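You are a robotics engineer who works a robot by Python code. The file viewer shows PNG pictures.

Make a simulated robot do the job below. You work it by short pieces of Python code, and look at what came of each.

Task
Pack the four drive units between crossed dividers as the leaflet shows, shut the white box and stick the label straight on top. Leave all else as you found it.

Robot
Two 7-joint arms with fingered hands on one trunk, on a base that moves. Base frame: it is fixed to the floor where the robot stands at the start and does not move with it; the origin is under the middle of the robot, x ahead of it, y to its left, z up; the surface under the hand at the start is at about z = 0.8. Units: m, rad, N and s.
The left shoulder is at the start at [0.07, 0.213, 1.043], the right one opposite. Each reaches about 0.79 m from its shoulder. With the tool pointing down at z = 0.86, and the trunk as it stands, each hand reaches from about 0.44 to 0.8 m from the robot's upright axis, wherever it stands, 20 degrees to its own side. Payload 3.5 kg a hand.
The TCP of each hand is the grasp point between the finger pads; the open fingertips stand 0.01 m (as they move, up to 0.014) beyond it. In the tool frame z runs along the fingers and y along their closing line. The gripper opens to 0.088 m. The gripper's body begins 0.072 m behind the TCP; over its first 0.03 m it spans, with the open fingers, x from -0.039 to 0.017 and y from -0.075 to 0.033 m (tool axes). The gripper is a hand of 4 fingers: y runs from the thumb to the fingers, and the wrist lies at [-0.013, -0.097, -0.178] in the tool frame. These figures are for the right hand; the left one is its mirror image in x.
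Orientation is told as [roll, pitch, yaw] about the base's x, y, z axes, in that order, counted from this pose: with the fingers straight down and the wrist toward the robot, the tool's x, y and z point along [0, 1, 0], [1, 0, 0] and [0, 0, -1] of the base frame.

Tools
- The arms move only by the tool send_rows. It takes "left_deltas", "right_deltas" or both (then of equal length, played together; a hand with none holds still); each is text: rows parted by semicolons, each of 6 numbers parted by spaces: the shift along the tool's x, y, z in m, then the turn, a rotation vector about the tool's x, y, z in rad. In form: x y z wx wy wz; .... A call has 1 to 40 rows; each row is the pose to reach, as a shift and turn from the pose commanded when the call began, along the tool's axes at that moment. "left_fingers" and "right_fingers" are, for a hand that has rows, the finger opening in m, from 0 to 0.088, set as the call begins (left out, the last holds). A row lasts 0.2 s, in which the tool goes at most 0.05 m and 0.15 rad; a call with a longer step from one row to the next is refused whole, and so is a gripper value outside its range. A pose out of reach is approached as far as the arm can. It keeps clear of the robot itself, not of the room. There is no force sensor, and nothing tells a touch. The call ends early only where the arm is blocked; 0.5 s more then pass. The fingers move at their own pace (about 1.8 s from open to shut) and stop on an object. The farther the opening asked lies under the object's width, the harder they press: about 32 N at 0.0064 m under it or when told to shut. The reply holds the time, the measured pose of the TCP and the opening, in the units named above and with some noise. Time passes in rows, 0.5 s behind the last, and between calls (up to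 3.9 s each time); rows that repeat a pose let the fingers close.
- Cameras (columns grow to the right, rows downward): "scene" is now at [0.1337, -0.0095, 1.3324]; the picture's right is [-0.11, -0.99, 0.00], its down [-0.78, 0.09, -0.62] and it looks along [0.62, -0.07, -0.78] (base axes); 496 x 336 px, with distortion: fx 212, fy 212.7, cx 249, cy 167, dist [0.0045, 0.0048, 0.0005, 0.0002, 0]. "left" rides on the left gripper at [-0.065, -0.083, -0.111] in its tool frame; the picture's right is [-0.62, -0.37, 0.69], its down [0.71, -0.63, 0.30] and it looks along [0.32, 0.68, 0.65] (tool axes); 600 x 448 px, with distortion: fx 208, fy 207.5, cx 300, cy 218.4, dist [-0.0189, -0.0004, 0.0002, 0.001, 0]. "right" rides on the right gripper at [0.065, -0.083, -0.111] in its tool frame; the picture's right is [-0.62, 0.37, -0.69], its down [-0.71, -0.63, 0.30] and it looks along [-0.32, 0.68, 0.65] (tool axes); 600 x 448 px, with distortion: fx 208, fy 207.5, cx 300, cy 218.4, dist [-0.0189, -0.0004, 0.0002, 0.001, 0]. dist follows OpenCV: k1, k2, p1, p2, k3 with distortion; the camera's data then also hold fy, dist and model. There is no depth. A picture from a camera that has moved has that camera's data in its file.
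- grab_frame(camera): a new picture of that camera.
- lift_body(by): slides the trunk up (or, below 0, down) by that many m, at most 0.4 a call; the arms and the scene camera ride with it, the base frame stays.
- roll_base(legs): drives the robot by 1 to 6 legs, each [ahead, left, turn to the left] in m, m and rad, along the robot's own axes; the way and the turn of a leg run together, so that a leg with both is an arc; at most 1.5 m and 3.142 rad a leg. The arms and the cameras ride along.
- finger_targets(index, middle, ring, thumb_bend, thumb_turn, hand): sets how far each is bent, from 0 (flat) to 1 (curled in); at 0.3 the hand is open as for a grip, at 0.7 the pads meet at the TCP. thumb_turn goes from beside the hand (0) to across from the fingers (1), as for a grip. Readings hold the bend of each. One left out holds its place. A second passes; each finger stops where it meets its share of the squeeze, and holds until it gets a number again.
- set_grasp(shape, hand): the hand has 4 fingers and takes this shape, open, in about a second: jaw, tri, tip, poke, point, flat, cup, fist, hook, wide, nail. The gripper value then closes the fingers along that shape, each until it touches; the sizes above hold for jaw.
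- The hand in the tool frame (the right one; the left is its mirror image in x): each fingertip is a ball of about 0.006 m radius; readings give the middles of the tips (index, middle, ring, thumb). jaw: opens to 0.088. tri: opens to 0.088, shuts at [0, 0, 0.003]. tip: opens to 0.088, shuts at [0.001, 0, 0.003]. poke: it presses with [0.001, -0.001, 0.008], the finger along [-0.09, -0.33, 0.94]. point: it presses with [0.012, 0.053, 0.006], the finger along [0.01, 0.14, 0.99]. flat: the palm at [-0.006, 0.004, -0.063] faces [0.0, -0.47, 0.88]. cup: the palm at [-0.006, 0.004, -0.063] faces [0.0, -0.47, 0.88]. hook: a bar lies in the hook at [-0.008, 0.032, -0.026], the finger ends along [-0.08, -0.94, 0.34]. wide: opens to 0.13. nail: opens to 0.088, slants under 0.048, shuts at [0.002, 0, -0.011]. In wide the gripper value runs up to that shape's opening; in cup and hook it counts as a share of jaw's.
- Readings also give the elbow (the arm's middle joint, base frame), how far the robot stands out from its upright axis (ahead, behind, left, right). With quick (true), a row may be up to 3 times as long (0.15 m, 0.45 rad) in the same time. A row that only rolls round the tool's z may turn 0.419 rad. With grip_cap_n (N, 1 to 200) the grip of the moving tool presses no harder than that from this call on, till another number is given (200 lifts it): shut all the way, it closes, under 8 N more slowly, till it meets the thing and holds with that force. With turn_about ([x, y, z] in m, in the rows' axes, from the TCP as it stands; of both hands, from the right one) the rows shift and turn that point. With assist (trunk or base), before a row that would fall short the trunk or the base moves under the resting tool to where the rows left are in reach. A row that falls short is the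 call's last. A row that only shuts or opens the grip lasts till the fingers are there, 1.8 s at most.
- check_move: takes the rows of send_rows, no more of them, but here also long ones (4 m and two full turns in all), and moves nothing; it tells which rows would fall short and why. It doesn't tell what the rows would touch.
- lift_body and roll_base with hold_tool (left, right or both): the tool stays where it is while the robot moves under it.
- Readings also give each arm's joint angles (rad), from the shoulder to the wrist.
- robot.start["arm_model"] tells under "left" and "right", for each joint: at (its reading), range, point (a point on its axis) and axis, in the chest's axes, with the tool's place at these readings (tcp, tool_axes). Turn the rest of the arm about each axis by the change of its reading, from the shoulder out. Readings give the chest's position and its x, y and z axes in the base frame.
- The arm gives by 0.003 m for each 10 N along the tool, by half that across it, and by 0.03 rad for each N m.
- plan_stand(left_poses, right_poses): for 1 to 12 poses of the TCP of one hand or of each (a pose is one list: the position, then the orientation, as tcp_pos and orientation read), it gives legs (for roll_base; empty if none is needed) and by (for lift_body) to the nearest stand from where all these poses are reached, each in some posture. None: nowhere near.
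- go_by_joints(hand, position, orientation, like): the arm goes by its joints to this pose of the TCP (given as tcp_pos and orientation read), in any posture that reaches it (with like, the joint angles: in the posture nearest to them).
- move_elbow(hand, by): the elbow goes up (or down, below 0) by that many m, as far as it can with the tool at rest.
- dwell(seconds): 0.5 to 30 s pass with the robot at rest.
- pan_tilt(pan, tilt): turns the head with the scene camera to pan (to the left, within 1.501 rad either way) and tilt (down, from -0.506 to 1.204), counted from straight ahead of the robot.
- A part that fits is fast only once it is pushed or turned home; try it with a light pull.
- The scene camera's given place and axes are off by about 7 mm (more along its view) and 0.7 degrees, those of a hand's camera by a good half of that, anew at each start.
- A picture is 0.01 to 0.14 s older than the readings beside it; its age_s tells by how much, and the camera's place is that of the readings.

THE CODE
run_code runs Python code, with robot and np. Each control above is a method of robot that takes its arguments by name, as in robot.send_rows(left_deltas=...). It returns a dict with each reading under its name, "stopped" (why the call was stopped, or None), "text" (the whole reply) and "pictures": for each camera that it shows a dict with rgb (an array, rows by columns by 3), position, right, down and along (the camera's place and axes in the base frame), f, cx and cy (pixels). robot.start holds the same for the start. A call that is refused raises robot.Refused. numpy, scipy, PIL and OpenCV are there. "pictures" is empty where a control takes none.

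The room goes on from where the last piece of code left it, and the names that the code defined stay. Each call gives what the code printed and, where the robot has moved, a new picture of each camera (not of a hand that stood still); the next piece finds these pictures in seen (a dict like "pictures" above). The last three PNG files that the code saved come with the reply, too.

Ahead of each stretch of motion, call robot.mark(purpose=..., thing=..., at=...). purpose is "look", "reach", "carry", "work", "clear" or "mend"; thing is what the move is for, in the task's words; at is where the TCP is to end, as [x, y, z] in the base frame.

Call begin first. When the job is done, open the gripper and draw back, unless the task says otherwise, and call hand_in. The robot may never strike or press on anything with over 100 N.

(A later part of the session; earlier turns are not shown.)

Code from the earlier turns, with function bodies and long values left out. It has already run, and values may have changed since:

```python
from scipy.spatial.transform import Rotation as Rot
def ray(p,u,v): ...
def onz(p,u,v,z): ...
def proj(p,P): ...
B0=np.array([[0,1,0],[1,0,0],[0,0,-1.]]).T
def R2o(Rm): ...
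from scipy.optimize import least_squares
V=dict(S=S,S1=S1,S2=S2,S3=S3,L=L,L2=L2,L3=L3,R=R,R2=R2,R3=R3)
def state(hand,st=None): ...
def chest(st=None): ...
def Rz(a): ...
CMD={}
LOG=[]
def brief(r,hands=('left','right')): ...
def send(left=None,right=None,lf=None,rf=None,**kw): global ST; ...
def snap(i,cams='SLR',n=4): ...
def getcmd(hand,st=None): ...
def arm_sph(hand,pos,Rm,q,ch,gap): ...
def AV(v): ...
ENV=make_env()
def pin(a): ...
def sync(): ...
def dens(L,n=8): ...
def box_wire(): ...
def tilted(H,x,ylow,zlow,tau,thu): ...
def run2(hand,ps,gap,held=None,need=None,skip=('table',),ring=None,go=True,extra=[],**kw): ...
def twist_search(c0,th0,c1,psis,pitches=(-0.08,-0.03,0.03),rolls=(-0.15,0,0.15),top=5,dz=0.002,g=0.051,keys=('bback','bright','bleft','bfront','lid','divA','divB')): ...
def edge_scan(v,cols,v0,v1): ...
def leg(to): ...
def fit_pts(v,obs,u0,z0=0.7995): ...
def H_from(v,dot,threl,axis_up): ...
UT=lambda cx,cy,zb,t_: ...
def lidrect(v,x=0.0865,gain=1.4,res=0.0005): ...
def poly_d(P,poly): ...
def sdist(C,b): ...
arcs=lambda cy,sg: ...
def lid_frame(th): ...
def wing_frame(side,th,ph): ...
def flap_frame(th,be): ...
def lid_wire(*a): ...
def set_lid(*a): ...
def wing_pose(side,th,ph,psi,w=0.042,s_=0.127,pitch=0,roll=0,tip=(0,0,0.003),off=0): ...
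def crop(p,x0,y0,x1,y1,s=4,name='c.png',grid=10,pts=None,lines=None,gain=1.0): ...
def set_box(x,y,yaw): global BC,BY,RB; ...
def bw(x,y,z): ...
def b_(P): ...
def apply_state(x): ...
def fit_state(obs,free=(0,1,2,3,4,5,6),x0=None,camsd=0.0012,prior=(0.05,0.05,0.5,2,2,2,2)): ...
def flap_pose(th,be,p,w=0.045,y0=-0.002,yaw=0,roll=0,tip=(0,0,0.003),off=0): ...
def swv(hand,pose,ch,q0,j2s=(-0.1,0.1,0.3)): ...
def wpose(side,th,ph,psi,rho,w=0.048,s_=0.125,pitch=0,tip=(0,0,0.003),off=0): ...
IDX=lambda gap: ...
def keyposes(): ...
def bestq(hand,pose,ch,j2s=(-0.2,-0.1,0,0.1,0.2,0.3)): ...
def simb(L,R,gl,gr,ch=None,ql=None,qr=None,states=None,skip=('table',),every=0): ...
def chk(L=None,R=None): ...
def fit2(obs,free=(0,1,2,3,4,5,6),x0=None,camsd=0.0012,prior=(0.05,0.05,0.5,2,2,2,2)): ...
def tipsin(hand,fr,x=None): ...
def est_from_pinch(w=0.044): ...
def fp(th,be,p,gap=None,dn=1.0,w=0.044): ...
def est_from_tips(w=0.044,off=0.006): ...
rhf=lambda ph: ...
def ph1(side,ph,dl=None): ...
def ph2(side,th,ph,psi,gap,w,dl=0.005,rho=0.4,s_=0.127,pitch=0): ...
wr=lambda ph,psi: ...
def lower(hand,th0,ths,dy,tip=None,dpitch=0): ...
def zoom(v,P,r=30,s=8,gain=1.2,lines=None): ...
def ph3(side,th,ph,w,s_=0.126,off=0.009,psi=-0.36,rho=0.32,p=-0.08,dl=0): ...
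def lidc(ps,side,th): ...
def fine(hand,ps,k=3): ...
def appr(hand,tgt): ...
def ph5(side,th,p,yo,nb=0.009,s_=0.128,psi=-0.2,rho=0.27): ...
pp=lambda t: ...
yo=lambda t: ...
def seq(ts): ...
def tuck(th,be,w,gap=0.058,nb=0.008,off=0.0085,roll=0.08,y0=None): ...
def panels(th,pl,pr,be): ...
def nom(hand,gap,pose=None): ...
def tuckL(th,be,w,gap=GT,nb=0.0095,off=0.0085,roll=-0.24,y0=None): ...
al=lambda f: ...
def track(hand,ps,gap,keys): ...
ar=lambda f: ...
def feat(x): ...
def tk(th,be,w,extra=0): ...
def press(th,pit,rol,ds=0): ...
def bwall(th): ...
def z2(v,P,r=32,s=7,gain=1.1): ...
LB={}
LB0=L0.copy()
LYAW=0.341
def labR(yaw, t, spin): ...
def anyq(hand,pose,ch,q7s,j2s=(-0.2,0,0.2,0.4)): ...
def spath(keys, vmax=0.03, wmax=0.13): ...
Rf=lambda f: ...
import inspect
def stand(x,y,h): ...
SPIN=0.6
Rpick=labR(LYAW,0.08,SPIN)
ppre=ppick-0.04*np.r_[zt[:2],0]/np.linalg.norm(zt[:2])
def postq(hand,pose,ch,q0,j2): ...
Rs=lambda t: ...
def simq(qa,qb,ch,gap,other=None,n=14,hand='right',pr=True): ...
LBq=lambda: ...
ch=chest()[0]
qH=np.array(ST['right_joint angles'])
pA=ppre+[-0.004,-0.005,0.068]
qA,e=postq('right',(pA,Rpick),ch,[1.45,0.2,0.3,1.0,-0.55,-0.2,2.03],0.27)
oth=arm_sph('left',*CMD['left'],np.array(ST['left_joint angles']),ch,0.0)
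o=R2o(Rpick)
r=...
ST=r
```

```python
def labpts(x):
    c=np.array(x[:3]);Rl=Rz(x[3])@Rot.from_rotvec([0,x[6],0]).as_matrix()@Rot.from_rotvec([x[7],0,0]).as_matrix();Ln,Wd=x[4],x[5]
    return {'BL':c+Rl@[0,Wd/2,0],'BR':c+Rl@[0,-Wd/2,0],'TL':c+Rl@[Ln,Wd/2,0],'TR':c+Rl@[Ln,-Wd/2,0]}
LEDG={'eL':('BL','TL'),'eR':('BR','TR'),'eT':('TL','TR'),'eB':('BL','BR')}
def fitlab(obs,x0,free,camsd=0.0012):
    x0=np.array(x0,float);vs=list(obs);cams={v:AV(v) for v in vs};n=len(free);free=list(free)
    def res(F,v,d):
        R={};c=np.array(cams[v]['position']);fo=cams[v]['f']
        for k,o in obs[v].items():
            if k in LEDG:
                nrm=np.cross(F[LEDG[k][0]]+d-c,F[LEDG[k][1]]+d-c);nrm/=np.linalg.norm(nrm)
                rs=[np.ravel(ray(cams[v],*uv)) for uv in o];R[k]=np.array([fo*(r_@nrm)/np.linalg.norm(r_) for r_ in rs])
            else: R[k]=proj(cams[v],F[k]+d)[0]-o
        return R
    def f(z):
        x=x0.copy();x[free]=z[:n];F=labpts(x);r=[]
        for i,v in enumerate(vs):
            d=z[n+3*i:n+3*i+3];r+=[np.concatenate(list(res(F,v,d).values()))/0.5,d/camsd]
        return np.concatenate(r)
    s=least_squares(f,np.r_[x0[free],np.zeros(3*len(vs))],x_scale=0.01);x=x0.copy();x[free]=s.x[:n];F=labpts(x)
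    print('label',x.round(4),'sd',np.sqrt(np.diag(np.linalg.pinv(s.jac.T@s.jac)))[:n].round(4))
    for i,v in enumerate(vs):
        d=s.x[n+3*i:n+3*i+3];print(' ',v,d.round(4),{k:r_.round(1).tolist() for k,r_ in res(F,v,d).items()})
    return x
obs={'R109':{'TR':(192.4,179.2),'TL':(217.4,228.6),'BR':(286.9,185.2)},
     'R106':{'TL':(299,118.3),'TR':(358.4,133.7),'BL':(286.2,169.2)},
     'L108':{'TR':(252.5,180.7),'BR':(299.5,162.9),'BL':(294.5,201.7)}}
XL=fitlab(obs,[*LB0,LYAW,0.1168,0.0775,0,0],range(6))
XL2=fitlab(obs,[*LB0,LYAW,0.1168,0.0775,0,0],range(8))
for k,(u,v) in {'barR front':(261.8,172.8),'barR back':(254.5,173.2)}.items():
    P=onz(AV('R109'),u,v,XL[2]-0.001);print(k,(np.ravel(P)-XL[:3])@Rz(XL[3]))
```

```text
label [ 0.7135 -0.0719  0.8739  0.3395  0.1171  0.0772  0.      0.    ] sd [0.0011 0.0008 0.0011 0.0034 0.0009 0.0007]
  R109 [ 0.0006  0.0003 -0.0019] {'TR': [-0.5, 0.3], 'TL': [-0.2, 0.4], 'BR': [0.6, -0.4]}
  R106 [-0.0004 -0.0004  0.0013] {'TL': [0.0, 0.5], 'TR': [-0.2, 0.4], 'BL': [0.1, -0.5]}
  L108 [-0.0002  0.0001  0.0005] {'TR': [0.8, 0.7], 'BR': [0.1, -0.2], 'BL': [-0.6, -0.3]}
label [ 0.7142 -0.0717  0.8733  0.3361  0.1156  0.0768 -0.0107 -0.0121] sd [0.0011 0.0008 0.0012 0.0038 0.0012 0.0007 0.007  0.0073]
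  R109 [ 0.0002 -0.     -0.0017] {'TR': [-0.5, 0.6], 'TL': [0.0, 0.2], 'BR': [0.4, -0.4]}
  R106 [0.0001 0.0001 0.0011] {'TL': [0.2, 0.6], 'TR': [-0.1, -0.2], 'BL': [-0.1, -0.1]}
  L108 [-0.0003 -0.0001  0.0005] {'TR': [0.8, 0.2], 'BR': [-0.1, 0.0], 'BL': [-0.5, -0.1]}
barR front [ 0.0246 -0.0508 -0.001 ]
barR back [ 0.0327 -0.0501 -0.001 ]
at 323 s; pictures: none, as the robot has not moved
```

```python
LB0=XL[:3].copy();LYAW=XL[3];LB.update(labpts(XL));exL=Rz(LYAW)@[1,0,0];eyL=Rz(LYAW)@[0,1,0]
ENV['label']=(LB0+exL*0.0585,Rz(LYAW),np.array([0.0585,0.0387,0.0005]))
ENV['bar']=(LB0+exL*0.030+[0,0,-0.004],Rz(LYAW),np.array([0.005,0.051,0.003]))
Rpick=labR(LYAW,0.06,SPIN);ppick=LB0+exL*0.0105+[0,0,-0.001];hz=np.r_[Rpick[:2,2],0];hz/=np.linalg.norm(hz)
R2=spath([CMD['right'],(ppick-hz*0.045+[0,0,0.025],Rpick),(ppick-hz*0.036+[0,0,0.003],Rpick),(ppick-hz*0.02,Rpick),(ppick,Rpick)],0.016,0.1)
print(len(R2));track('right',R2,0.024,['label','bar','bback'])
simb([CMD['left']],R2,0.0,0.024)
t=chk(None,R2)
```

```text
9
0 {'label': 0.04, 'bar': 0.058, 'bback': 0.047}; 1 {'label': 0.032, 'bar': 0.052, 'bback': 0.037}; 2 {'label': 0.023, 'bar': 0.045, 'bback': 0.027}; 3 {'label': 0.017, 'bar': 0.042, 'bback': 0.018}; 4 {'label': 0.015, 'bar': 0.038, 'bback': 0.016}; 5 {'label': 0.015, 'bar': 0.031, 'bback': 0.018}; 6 {'label': 0.01, 'bar': 0.021, 'bback': 0.021}; 7 {'label': 0.01, 'bar': 0.013, 'bback': 0.024}; 8 {'label': 0.01, 'bar': 0.01, 'bback': 0.026}; 
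left {'leaflet': (0.0514, 37, 0), 'lid': (0.0834, 0, 0), 'bleft': (0.0854, 7, 0), 'wingL': (0.0861, 0, 8), 'uFL': (0.0965, 0, 0)} margin 0.55
right {'label': (0.0099, 21, 8), 'bar': (0.01, 0, 8), 'bback': (0.0157, 33, 4), 'lid': (0.0168, 33, 4), 'disp': (0.0179, 0, 8)} margin 0.60
hands (0.168, (3, 36), 8) elbow y -0.234 [ 2.03  0.17  0.63  1.96  0.23  0.38 -0.44] [ 1.4   0.2   0.1   0.82 -0.79 -0.19  2.2 ]
every row is in reach
right fingertips at the last pose, as now bent (base frame): [[0.731, -0.07, 0.872], [0.72, -0.062, 0.872], [0.674, -0.101, 0.88], [0.724, -0.068, 0.876]]
at 325 s; pictures: scene
```

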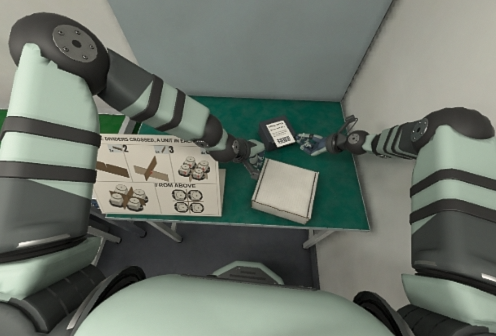

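```python
robot.mark(purpose='reach',thing='label',at=[float(v) for v in ppick])
send(None,R2,rf=0.024)
snap(110,'SLR',3)
tipsW=lambda h:state(h)[0]+np.array(ST[h+'_fingertips'])@state(h)[1].T
print((tipsW('right')-LB0)@Rz(LYAW))
crop(AV('R110'),150,110,370,310,5,'a.png',pts=LBq())
crop(AV('L110'),230,120,350,240,8,'b.png',pts=np.vstack([LBq(),tipsW('right')]))
```

```text
t 327.5 stopped None chest [0.1132, 0.0954, 1.2674]
right [0.7228, -0.0684, 0.8724] [-0.7, 1.511, -2.899] gap 0.0242 q [1.401, 0.213, 0.117, 0.845, -0.784, -0.201, 2.18] elbow [0.425, -0.2088, 1.191]
 err right [-0.0006  0.     -0.0005] [0.006 0.002 0.003]
[[ 0.0156 -0.0051 -0.0202]
 [ 0.0078  0.0074 -0.0192]
 [-0.0397 -0.009   0.0077]
 [ 0.0123  0.0015  0.0168]]
at 330 s; pictures: scene, right, a.png, b.png
```

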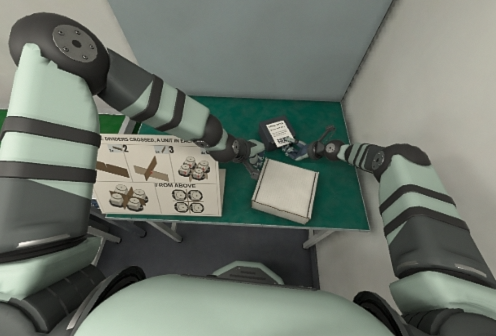

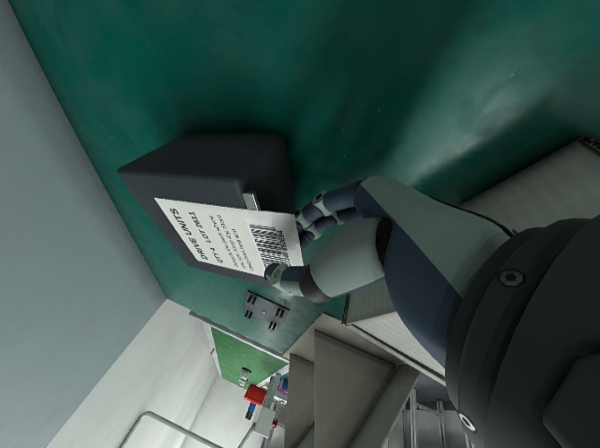

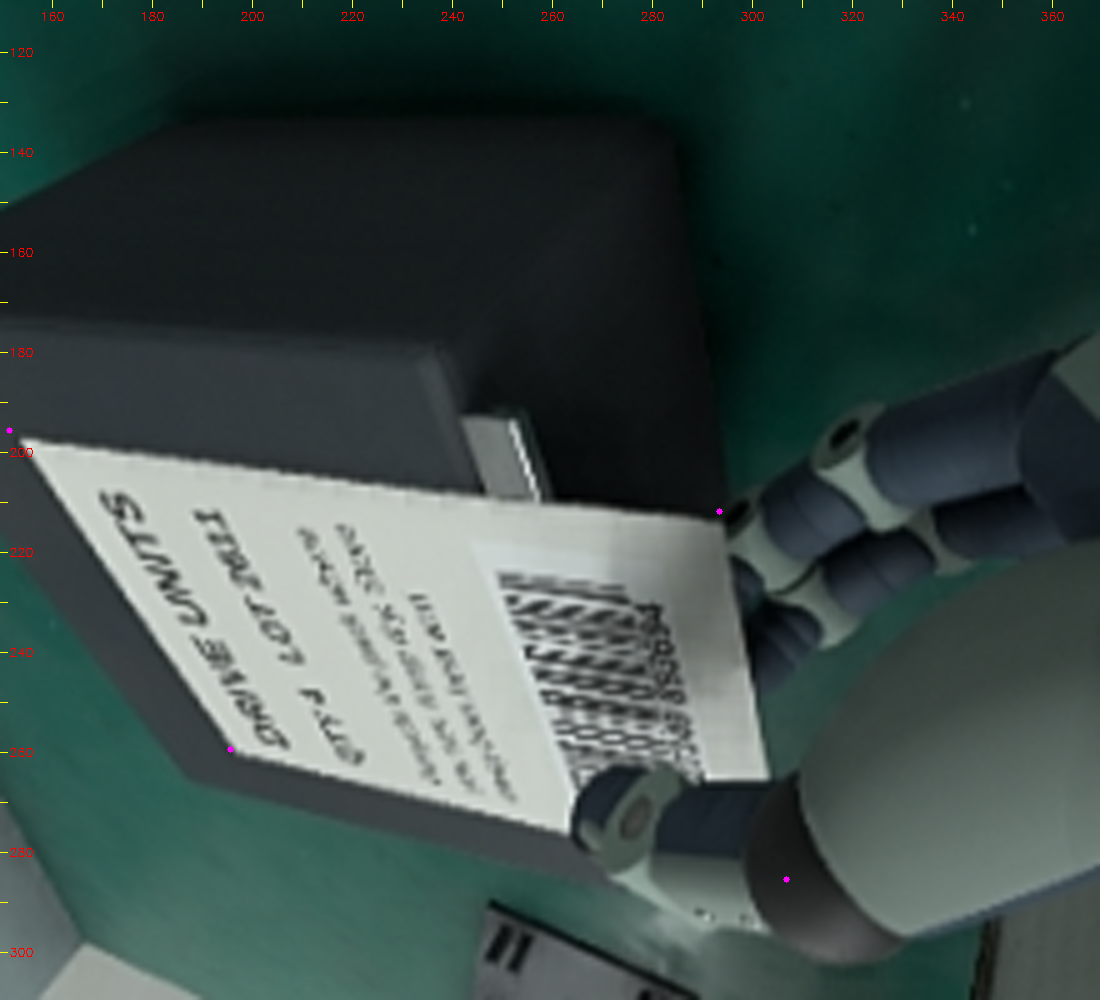

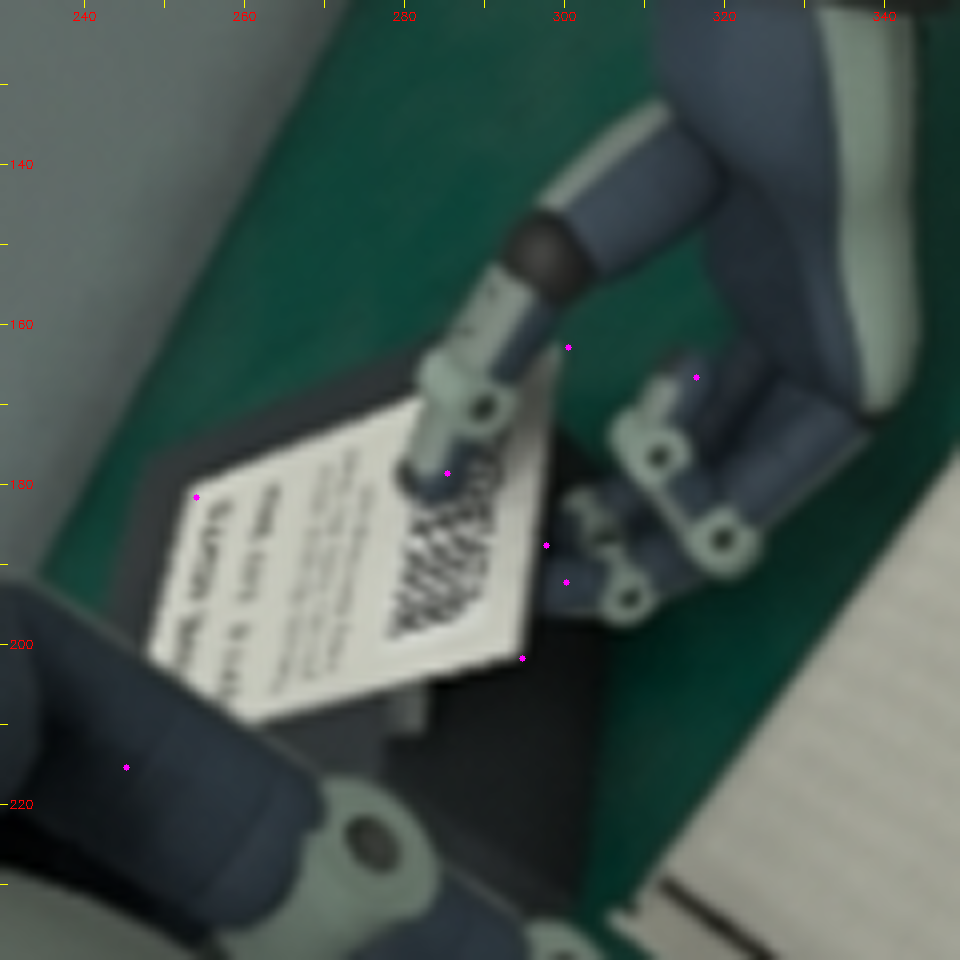

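```python
o110={'TR':(153.5,197.1),'TL':(196.1,259.5),'BR':(294.3,213.9),'eB':[(303.5,265.1)],'eL':[(262.5,275.7)]}
obs['R110']=o110
XLb=fitlab(obs,XL,range(6))
XLr=fitlab({'R110':o110},XLb,range(4),camsd=0.0001)
print(np.array(V['R110']['position']), state('right')[0]+state('right')[1]@[0.065,-0.083,-0.111])
print((tipsW('right')-XLr[:3])@Rz(XLr[3]))
```

```text
label [ 0.7131 -0.0715  0.8741  0.3375  0.1168  0.0767  0.      0.    ] sd [0.0008 0.0008 0.0009 0.0025 0.0008 0.0006]
  R109 [ 0.001  -0.0002 -0.0018] {'TR': [-0.4, 0.3], 'TL': [-0.3, 0.2], 'BR': [0.6, -0.1]}
  R106 [-0.0005 -0.0006  0.0014] {'TL': [0.2, 0.5], 'TR': [-0.3, 0.4], 'BL': [0.0, -0.5]}
  L108 [-0.0002 -0.0001  0.0007] {'TR': [0.9, 0.7], 'BR': [0.1, -0.1], 'BL': [-0.7, -0.4]}
  R110 [-0.0003  0.0009 -0.0003] {'TR': [-0.4, -0.1], 'TL': [0.4, 0.3], 'BR': [0.0, -0.1], 'eB': [0.0], 'eL': [-0.2]}
label [ 0.7129 -0.0703  0.8735  0.3352  0.1168  0.0767  0.      0.    ] sd [0.0003 0.0006 0.0004 0.0037]
  R110 [-0.  0. -0.] {'TR': [-0.2, -0.1], 'TL': [0.3, 0.2], 'BR': [0.1, 0.1], 'eB': [0.1], 'eL': [-0.3]}
[ 0.7146 -0.1961  0.9593] [ 0.715  -0.1952  0.9578]
[[ 0.0156 -0.0068 -0.0198]
 [ 0.0077  0.0057 -0.0188]
 [-0.0397 -0.0109  0.0081]
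 [ 0.0123 -0.0003  0.0172]]
at 330 s; pictures: none, as the robot has not moved
```

```python
robot.mark(purpose='reach',thing='label',at=[float(v) for v in ppick+[0,0,0.001]])
P=(ppick+[0,0,0.001],Rpick)
send(None,[P,P,P,P],rf=0.0,grip_cap_n=12)
print(ST['right_fingertips'],ST['right_bend'])
snap(111,'SLR',3)
print((tipsW('right')-XLr[:3])@Rz(XLr[3]))
LB.update(labpts(XLr))
crop(AV('R111'),130,130,350,310,5,'a.png',pts=LBq())
crop(AV('L111'),230,120,350,240,8,'b.png',pts=np.vstack([LBq(),tipsW('right')]))
```

```text
t 332.2 stopped None chest [0.1131, 0.0953, 1.2674]
right [0.7234, -0.0685, 0.8732] [-0.661, 1.508, -2.859] gap 0.0002 q [1.403, 0.211, 0.117, 0.843, -0.78, -0.201, 2.182] elbow [0.427, -0.21, 1.1914]
 err right [ 0.     -0.0001 -0.0007] [0.003 0.004 0.004]
[[0.0066, 0.0021, 0.0016], [-0.0084, 0.0025, 0.004], [-0.0212, -0.0055, -0.0512], [0.0004, -0.0054, 0.002]] [0.72, 0.71, 0.99, 0.69, 1.0]
[[ 0.0154 -0.0063 -0.0028]
 [ 0.0088  0.0074 -0.0027]
 [-0.0432 -0.0137  0.0085]
 [ 0.0127 -0.001   0.0049]]
at 334 s; pictures: scene, right, a.png, b.png
```

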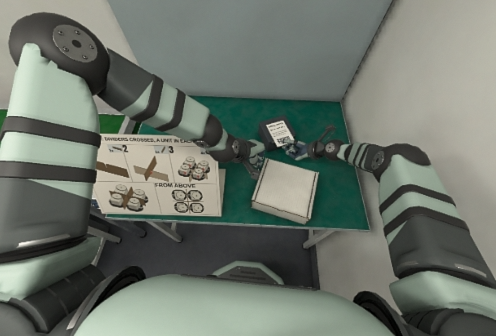

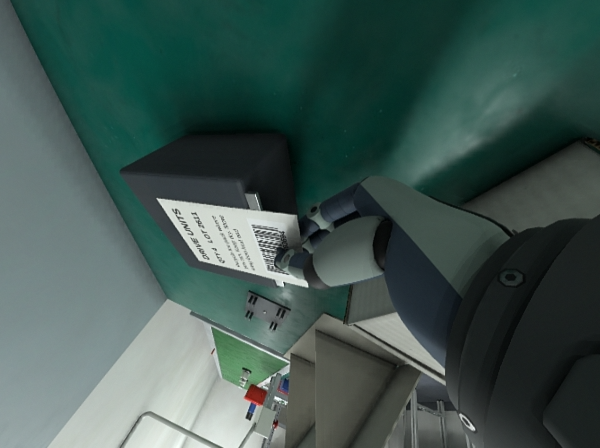

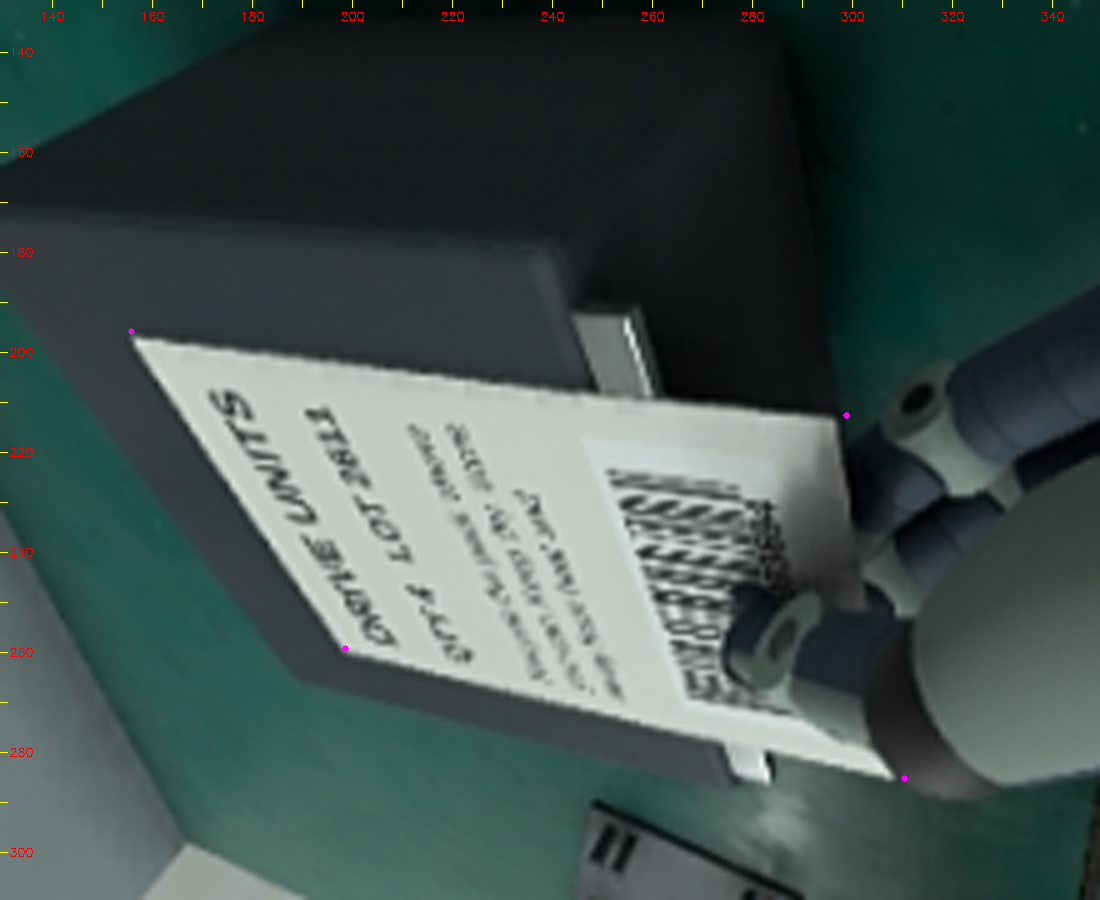

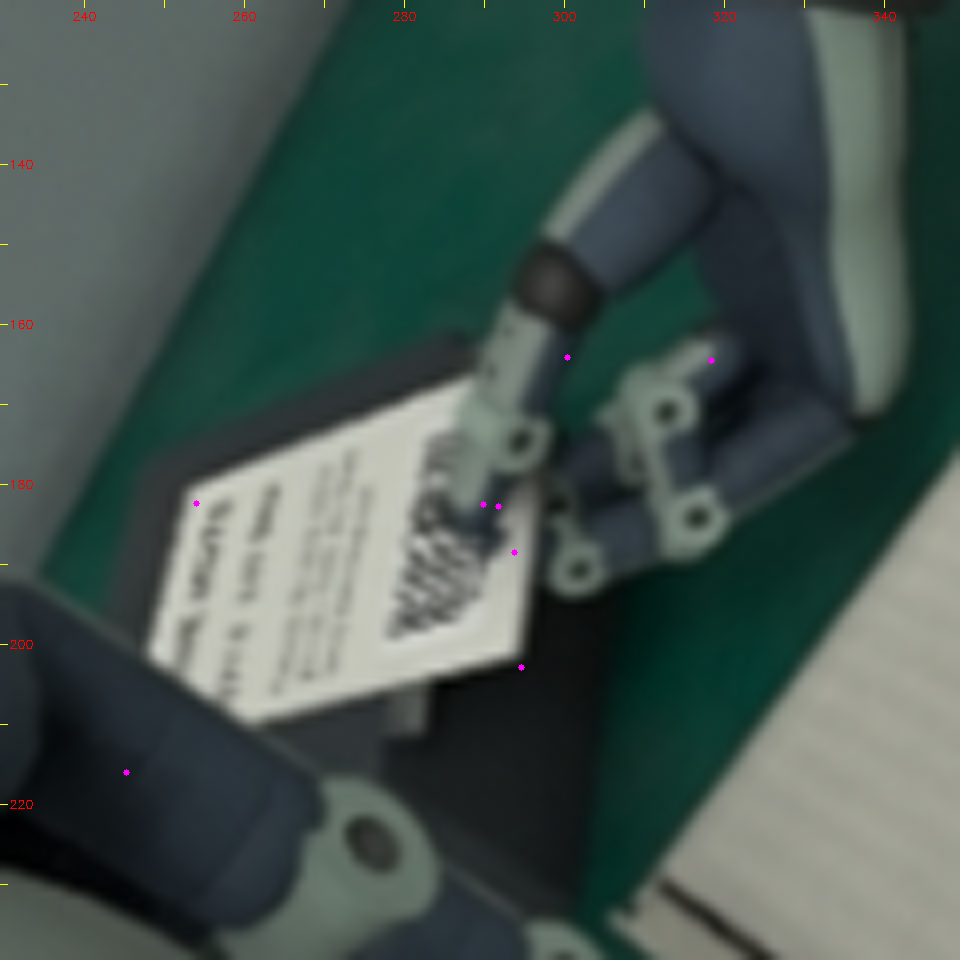

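```python
p0=CMD['right'][0].copy();LYAW=XLb[3]
Rl0=Rz(LYAW);Rrel=Rl0.T@Rpick     # tool axes in the label frame
prel=Rl0.T@(p0-XLb[:3]);print(prel)
def peel(s): return (p0-exL*s*0.8+[0,0,s],Rl0@Rot.from_rotvec([0,min(s/0.105*0.5,0.14),0]).as_matrix()@Rrel)
R3=[peel(s) for s in (0.002,0.005,0.010,0.017,0.026,0.035,0.040)]
simb([CMD['left']],R3,0.0,0.0,skip=('table','label'))
if chk(None,R3).startswith('every'):
    robot.mark(purpose='carry',thing='label',at=[float(v) for v in R3[-1][0]])
    send(None,R3)
    print(ST['right_fingertips'])
    snap(112,'SLR',3)
    crop(AV('R112'),130,130,350,310,5,'a.png')
    crop(AV('L112'),230,100,370,240,7,'b.png')
```

```text
[ 0.0107 -0.0005 -0.0001]
left {'leaflet': (0.0514, 37, 0), 'lid': (0.0834, 0, 0), 'bleft': (0.0854, 7, 0), 'wingL': (0.0861, 0, 6), 'uFL': (0.0965, 0, 0)} margin 0.55
right {'bar': (0.0052, 0, 0), 'disp': (0.0189, 0, 0), 'lid': (0.0196, 33, 3), 'bback': (0.0205, 33, 3), 'divA': (0.0378, 14, 2)} margin 0.60
hands (0.154, (3, 35), 6) elbow y -0.214 [ 2.03  0.17  0.63  1.96  0.23  0.38 -0.44] [ 1.68  0.2   0.    1.21 -0.74 -0.2   2.2 ]
every row is in reach
right fingertips at the last pose, as now bent (base frame): [[0.699, -0.081, 0.911], [0.688, -0.072, 0.913], [0.646, -0.111, 0.928], [0.695, -0.077, 0.921]]
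t 338.5 stopped None chest [0.115, 0.0954, 1.2694]
right [0.6935, -0.0793, 0.9139] [-0.616, 1.372, -2.816] gap 0.0002 q [1.684, 0.192, -0.026, 1.213, -0.766, -0.188, 2.217] elbow [0.4409, -0.209, 1.2704]
 err right [ 0.0003 -0.0002 -0.    ] [ 0.003 -0.     0.002]
[[0.0066, 0.0021, 0.0016], [-0.0063, 0.0016, 0.0034], [-0.0211, -0.003, -0.0545], [-0.0006, -0.0059, 0.0017]]
at 341 s; pictures: scene, right, a.png, b.png
```

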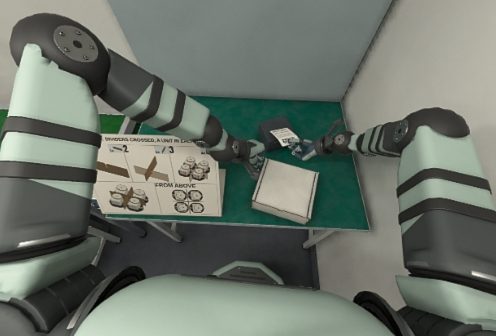

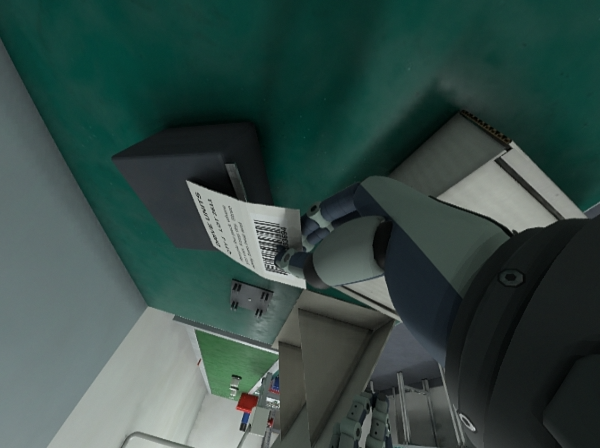

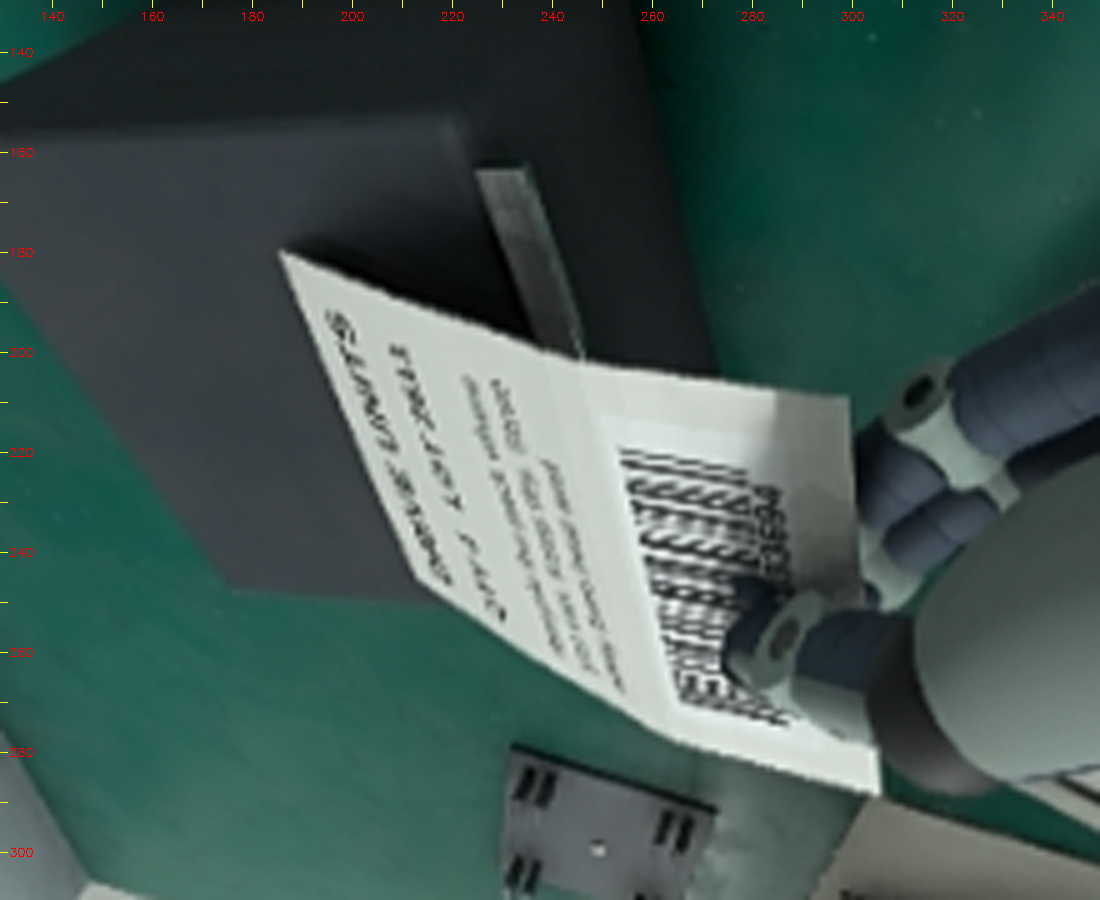

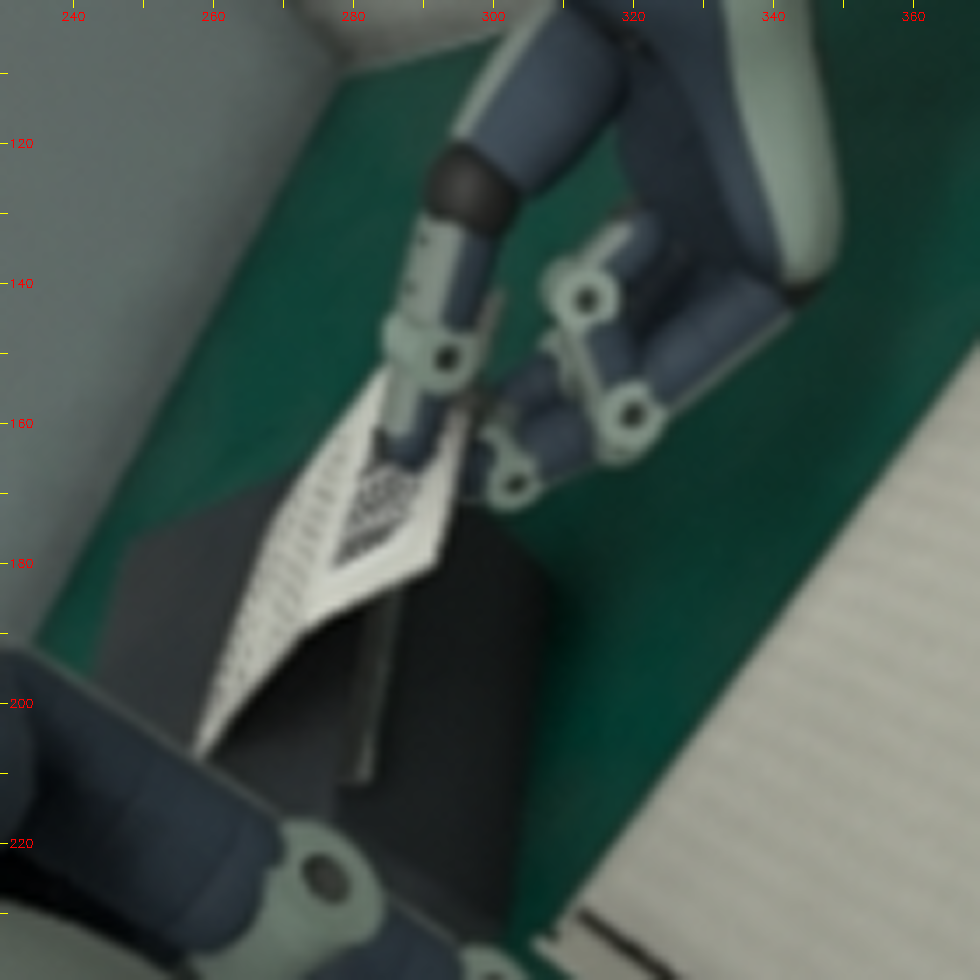

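```python
crop(AV('R112'),175,165,315,300,9,'a.png',gain=1.0)
crop(AV('L112'),245,130,315,220,12,'b.png')
crop(AV('S112'),255,110,325,170,14,'c.png')
```

```text
at 341 s; pictures: a.png, b.png, c.png
```

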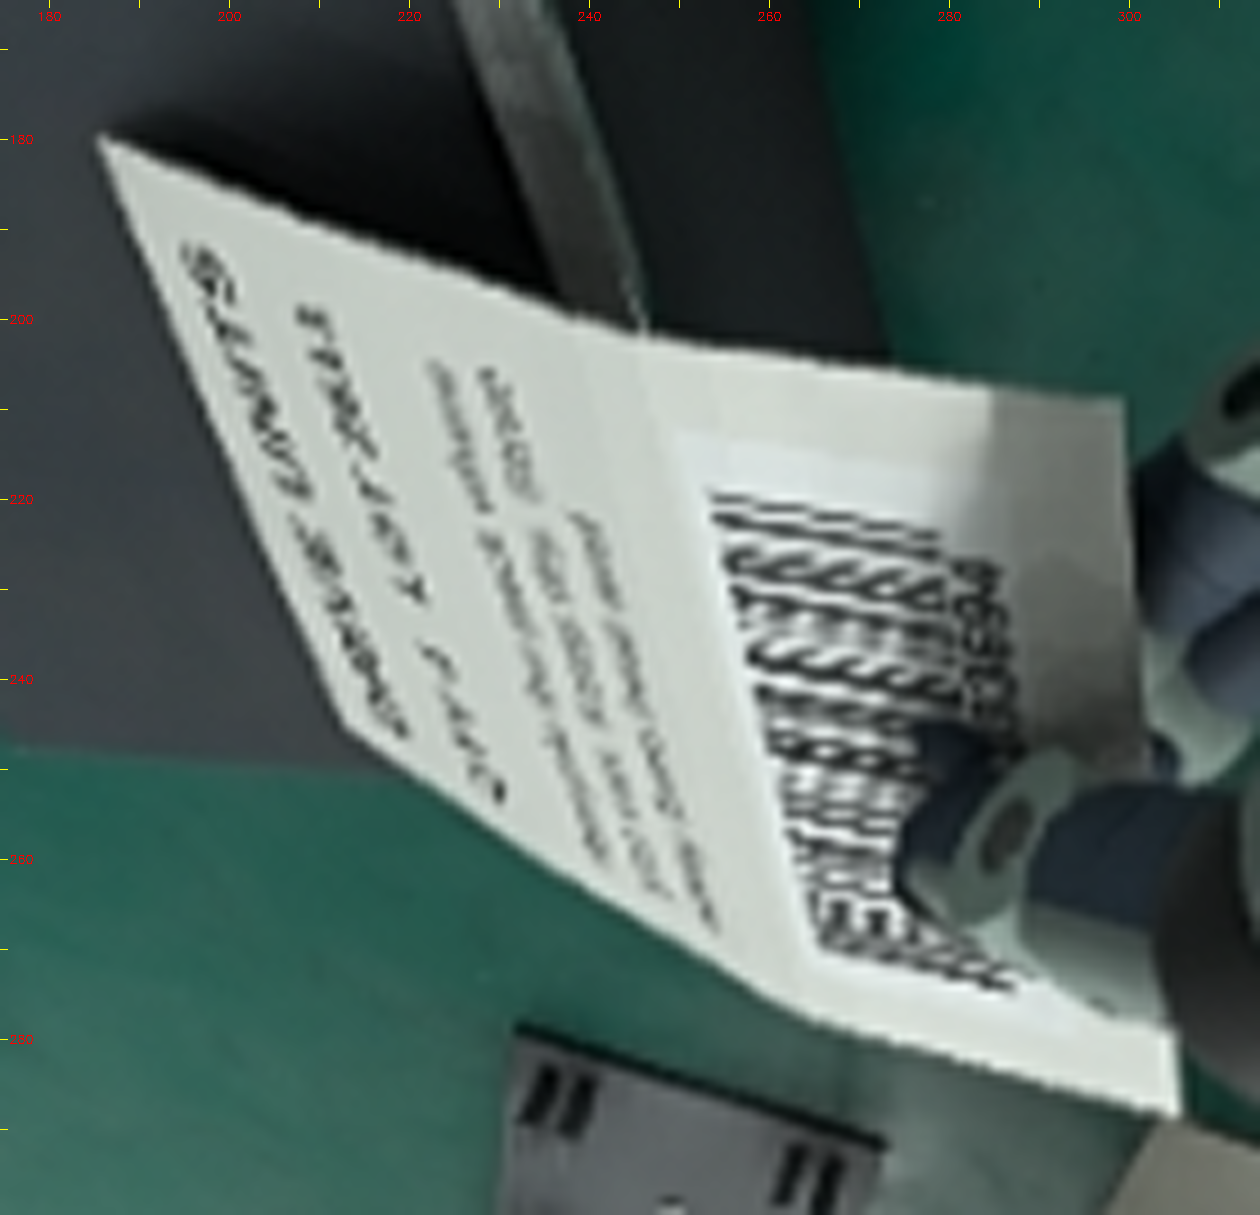

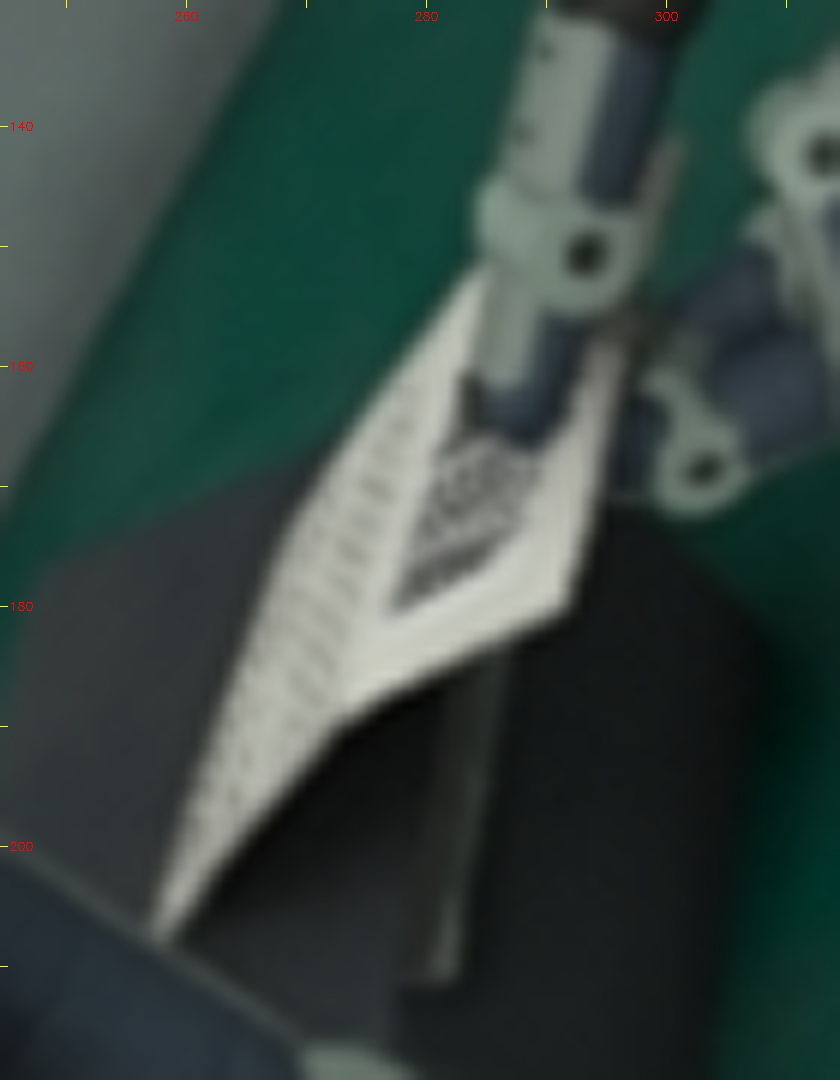

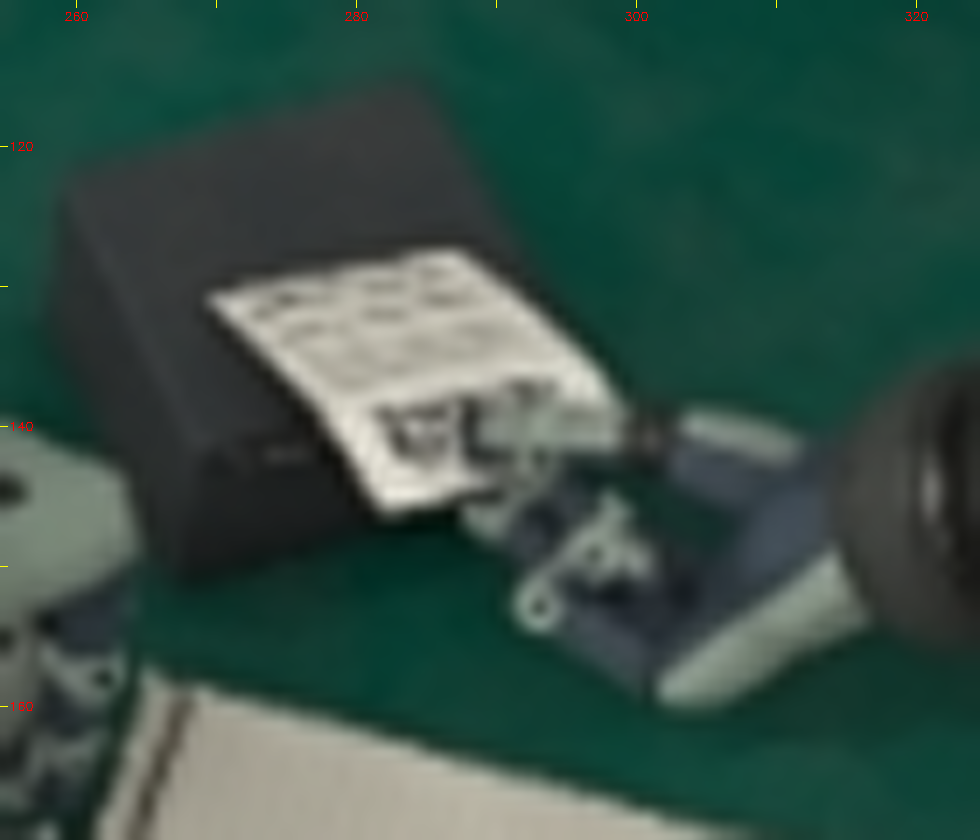

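```python
LLEN,LWID=0.1168,0.077
def labpts(x):
    # x: centre of the near edge, yaw, pitch, roll, a1, a2, bend1, bend2
    c=np.array(x[:3]);Rl=Rz(x[3])@Rot.from_rotvec([0,x[4],0]).as_matrix()@Rot.from_rotvec([x[5],0,0]).as_matrix()
    d=lambda a:np.array([np.cos(a),0,-np.sin(a)])
    P=[np.zeros(3),d(0)*x[6]];P.append(P[1]+d(x[8])*x[7]);P.append(P[2]+d(x[8]+x[9])*(LLEN-x[6]-x[7]))
    F={}
    for nm,p in zip(('B','K','M','T'),P):
        F[nm+'L']=c+Rl@(p+[0,LWID/2,0]);F[nm+'R']=c+Rl@(p-[0,LWID/2,0])
    return F
LEDG={'eB':('BL','BR'),'eT':('TL','TR'),'eL1':('BL','KL'),'eR1':('BR','KR'),'eL2':('KL','ML'),'eR2':('KR','MR'),'eL3':('ML','TL'),'eR3':('MR','TR')}
def labwire(x):
    F=labpts(x);return [dens([F[k] for k in('BL','KL','ML','TL','TR','MR','KR','BR','BL')]),dens([F['KL'],F['KR']]),dens([F['ML'],F['MR']])]
cR=lambda u,v:(u/9+174.5,v/9+164.5);cL=lambda u,v:(u/12+244.5,v/12+129.5);cS=lambda u,v:(u/14+254.5,v/14+109.5)
obs={'R112':{'TR':cR(96,132),'TL':cR(343,727),'BR':cR(1125,399),'BL':cR(1183,1119),'eR1':[cR(700,341),cR(900,371)],'eL1':[cR(850,1033),cR(1000,1072)],
             'eR2':[cR(560,310),cR(470,277)],'eL2':[cR(730,977),cR(620,909)],'eR3':[cR(250,190)],'eL3':[cR(450,795)]},
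     'L112':{'BL':cL(568,607),'TL':cL(148,955),'BR':cL(686,130),'eL1':[cL(450,667)],'eL2':[cL(290,782)]},
     'S112':{'TL':cS(205,296),'TR':cS(460,248),'BL':cS(385,520)}}
x0=[0.683,-0.083,0.916,0.335,0.14,0,0.039,0.039,0.5,0.05]
XH=fitlab(obs,x0,[0,1,2,3,4,5,6,8,9])
F=labpts(XH);print({k:v.round(4) for k,v in F.items()})
crop(AV('R112'),175,165,315,300,9,'a.png',lines=labwire(XH))
```

```text
label [ 0.6848 -0.0824  0.916   0.3228  0.1553  0.0985  0.0402  0.039   0.2954  0.0078] sd [0.001  0.0008 0.001  0.0036 0.0149 0.0041 0.0022 0.0271 0.0398]
  R112 [-0.0003  0.0013 -0.0004] {'TR': [-0.3, -0.5], 'TL': [-0.0, -0.1], 'BR': [-0.1, 0.1], 'BL': [0.4, 0.1], 'eR1': [0.3, -0.1], 'eL1': [-0.2, -0.1], 'eR2': [0.2, -0.0], 'eL2': [-0.1, -0.2], 'eR3': [0.1], 'eL3': [0.1]}
  L112 [ 0.0004 -0.0004  0.0002] {'BL': [-0.4, -0.2], 'TL': [-0.1, 0.6], 'BR': [0.9, 0.3], 'eL1': [-0.3], 'eL2': [-0.1]}
  S112 [-0.0001 -0.0009  0.0002] {'TL': [0.1, 0.2], 'TR': [-0.8, 0.3], 'BL': [0.1, -0.5]}
{'BL': array([ 0.6732, -0.0459,  0.9197]), 'BR': array([ 0.6964, -0.1189,  0.9122]), 'KL': array([ 0.7109, -0.0333,  0.9135]), 'KR': array([ 0.7341, -0.1063,  0.906 ]), 'ML': array([ 0.7438, -0.0211,  0.8966]), 'MR': array([ 0.767 , -0.0941,  0.8891]), 'TL': array([ 0.7754, -0.0093,  0.88  ]), 'TR': array([ 0.7986, -0.0824,  0.8725])}
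at 341 s; pictures: a.png
```

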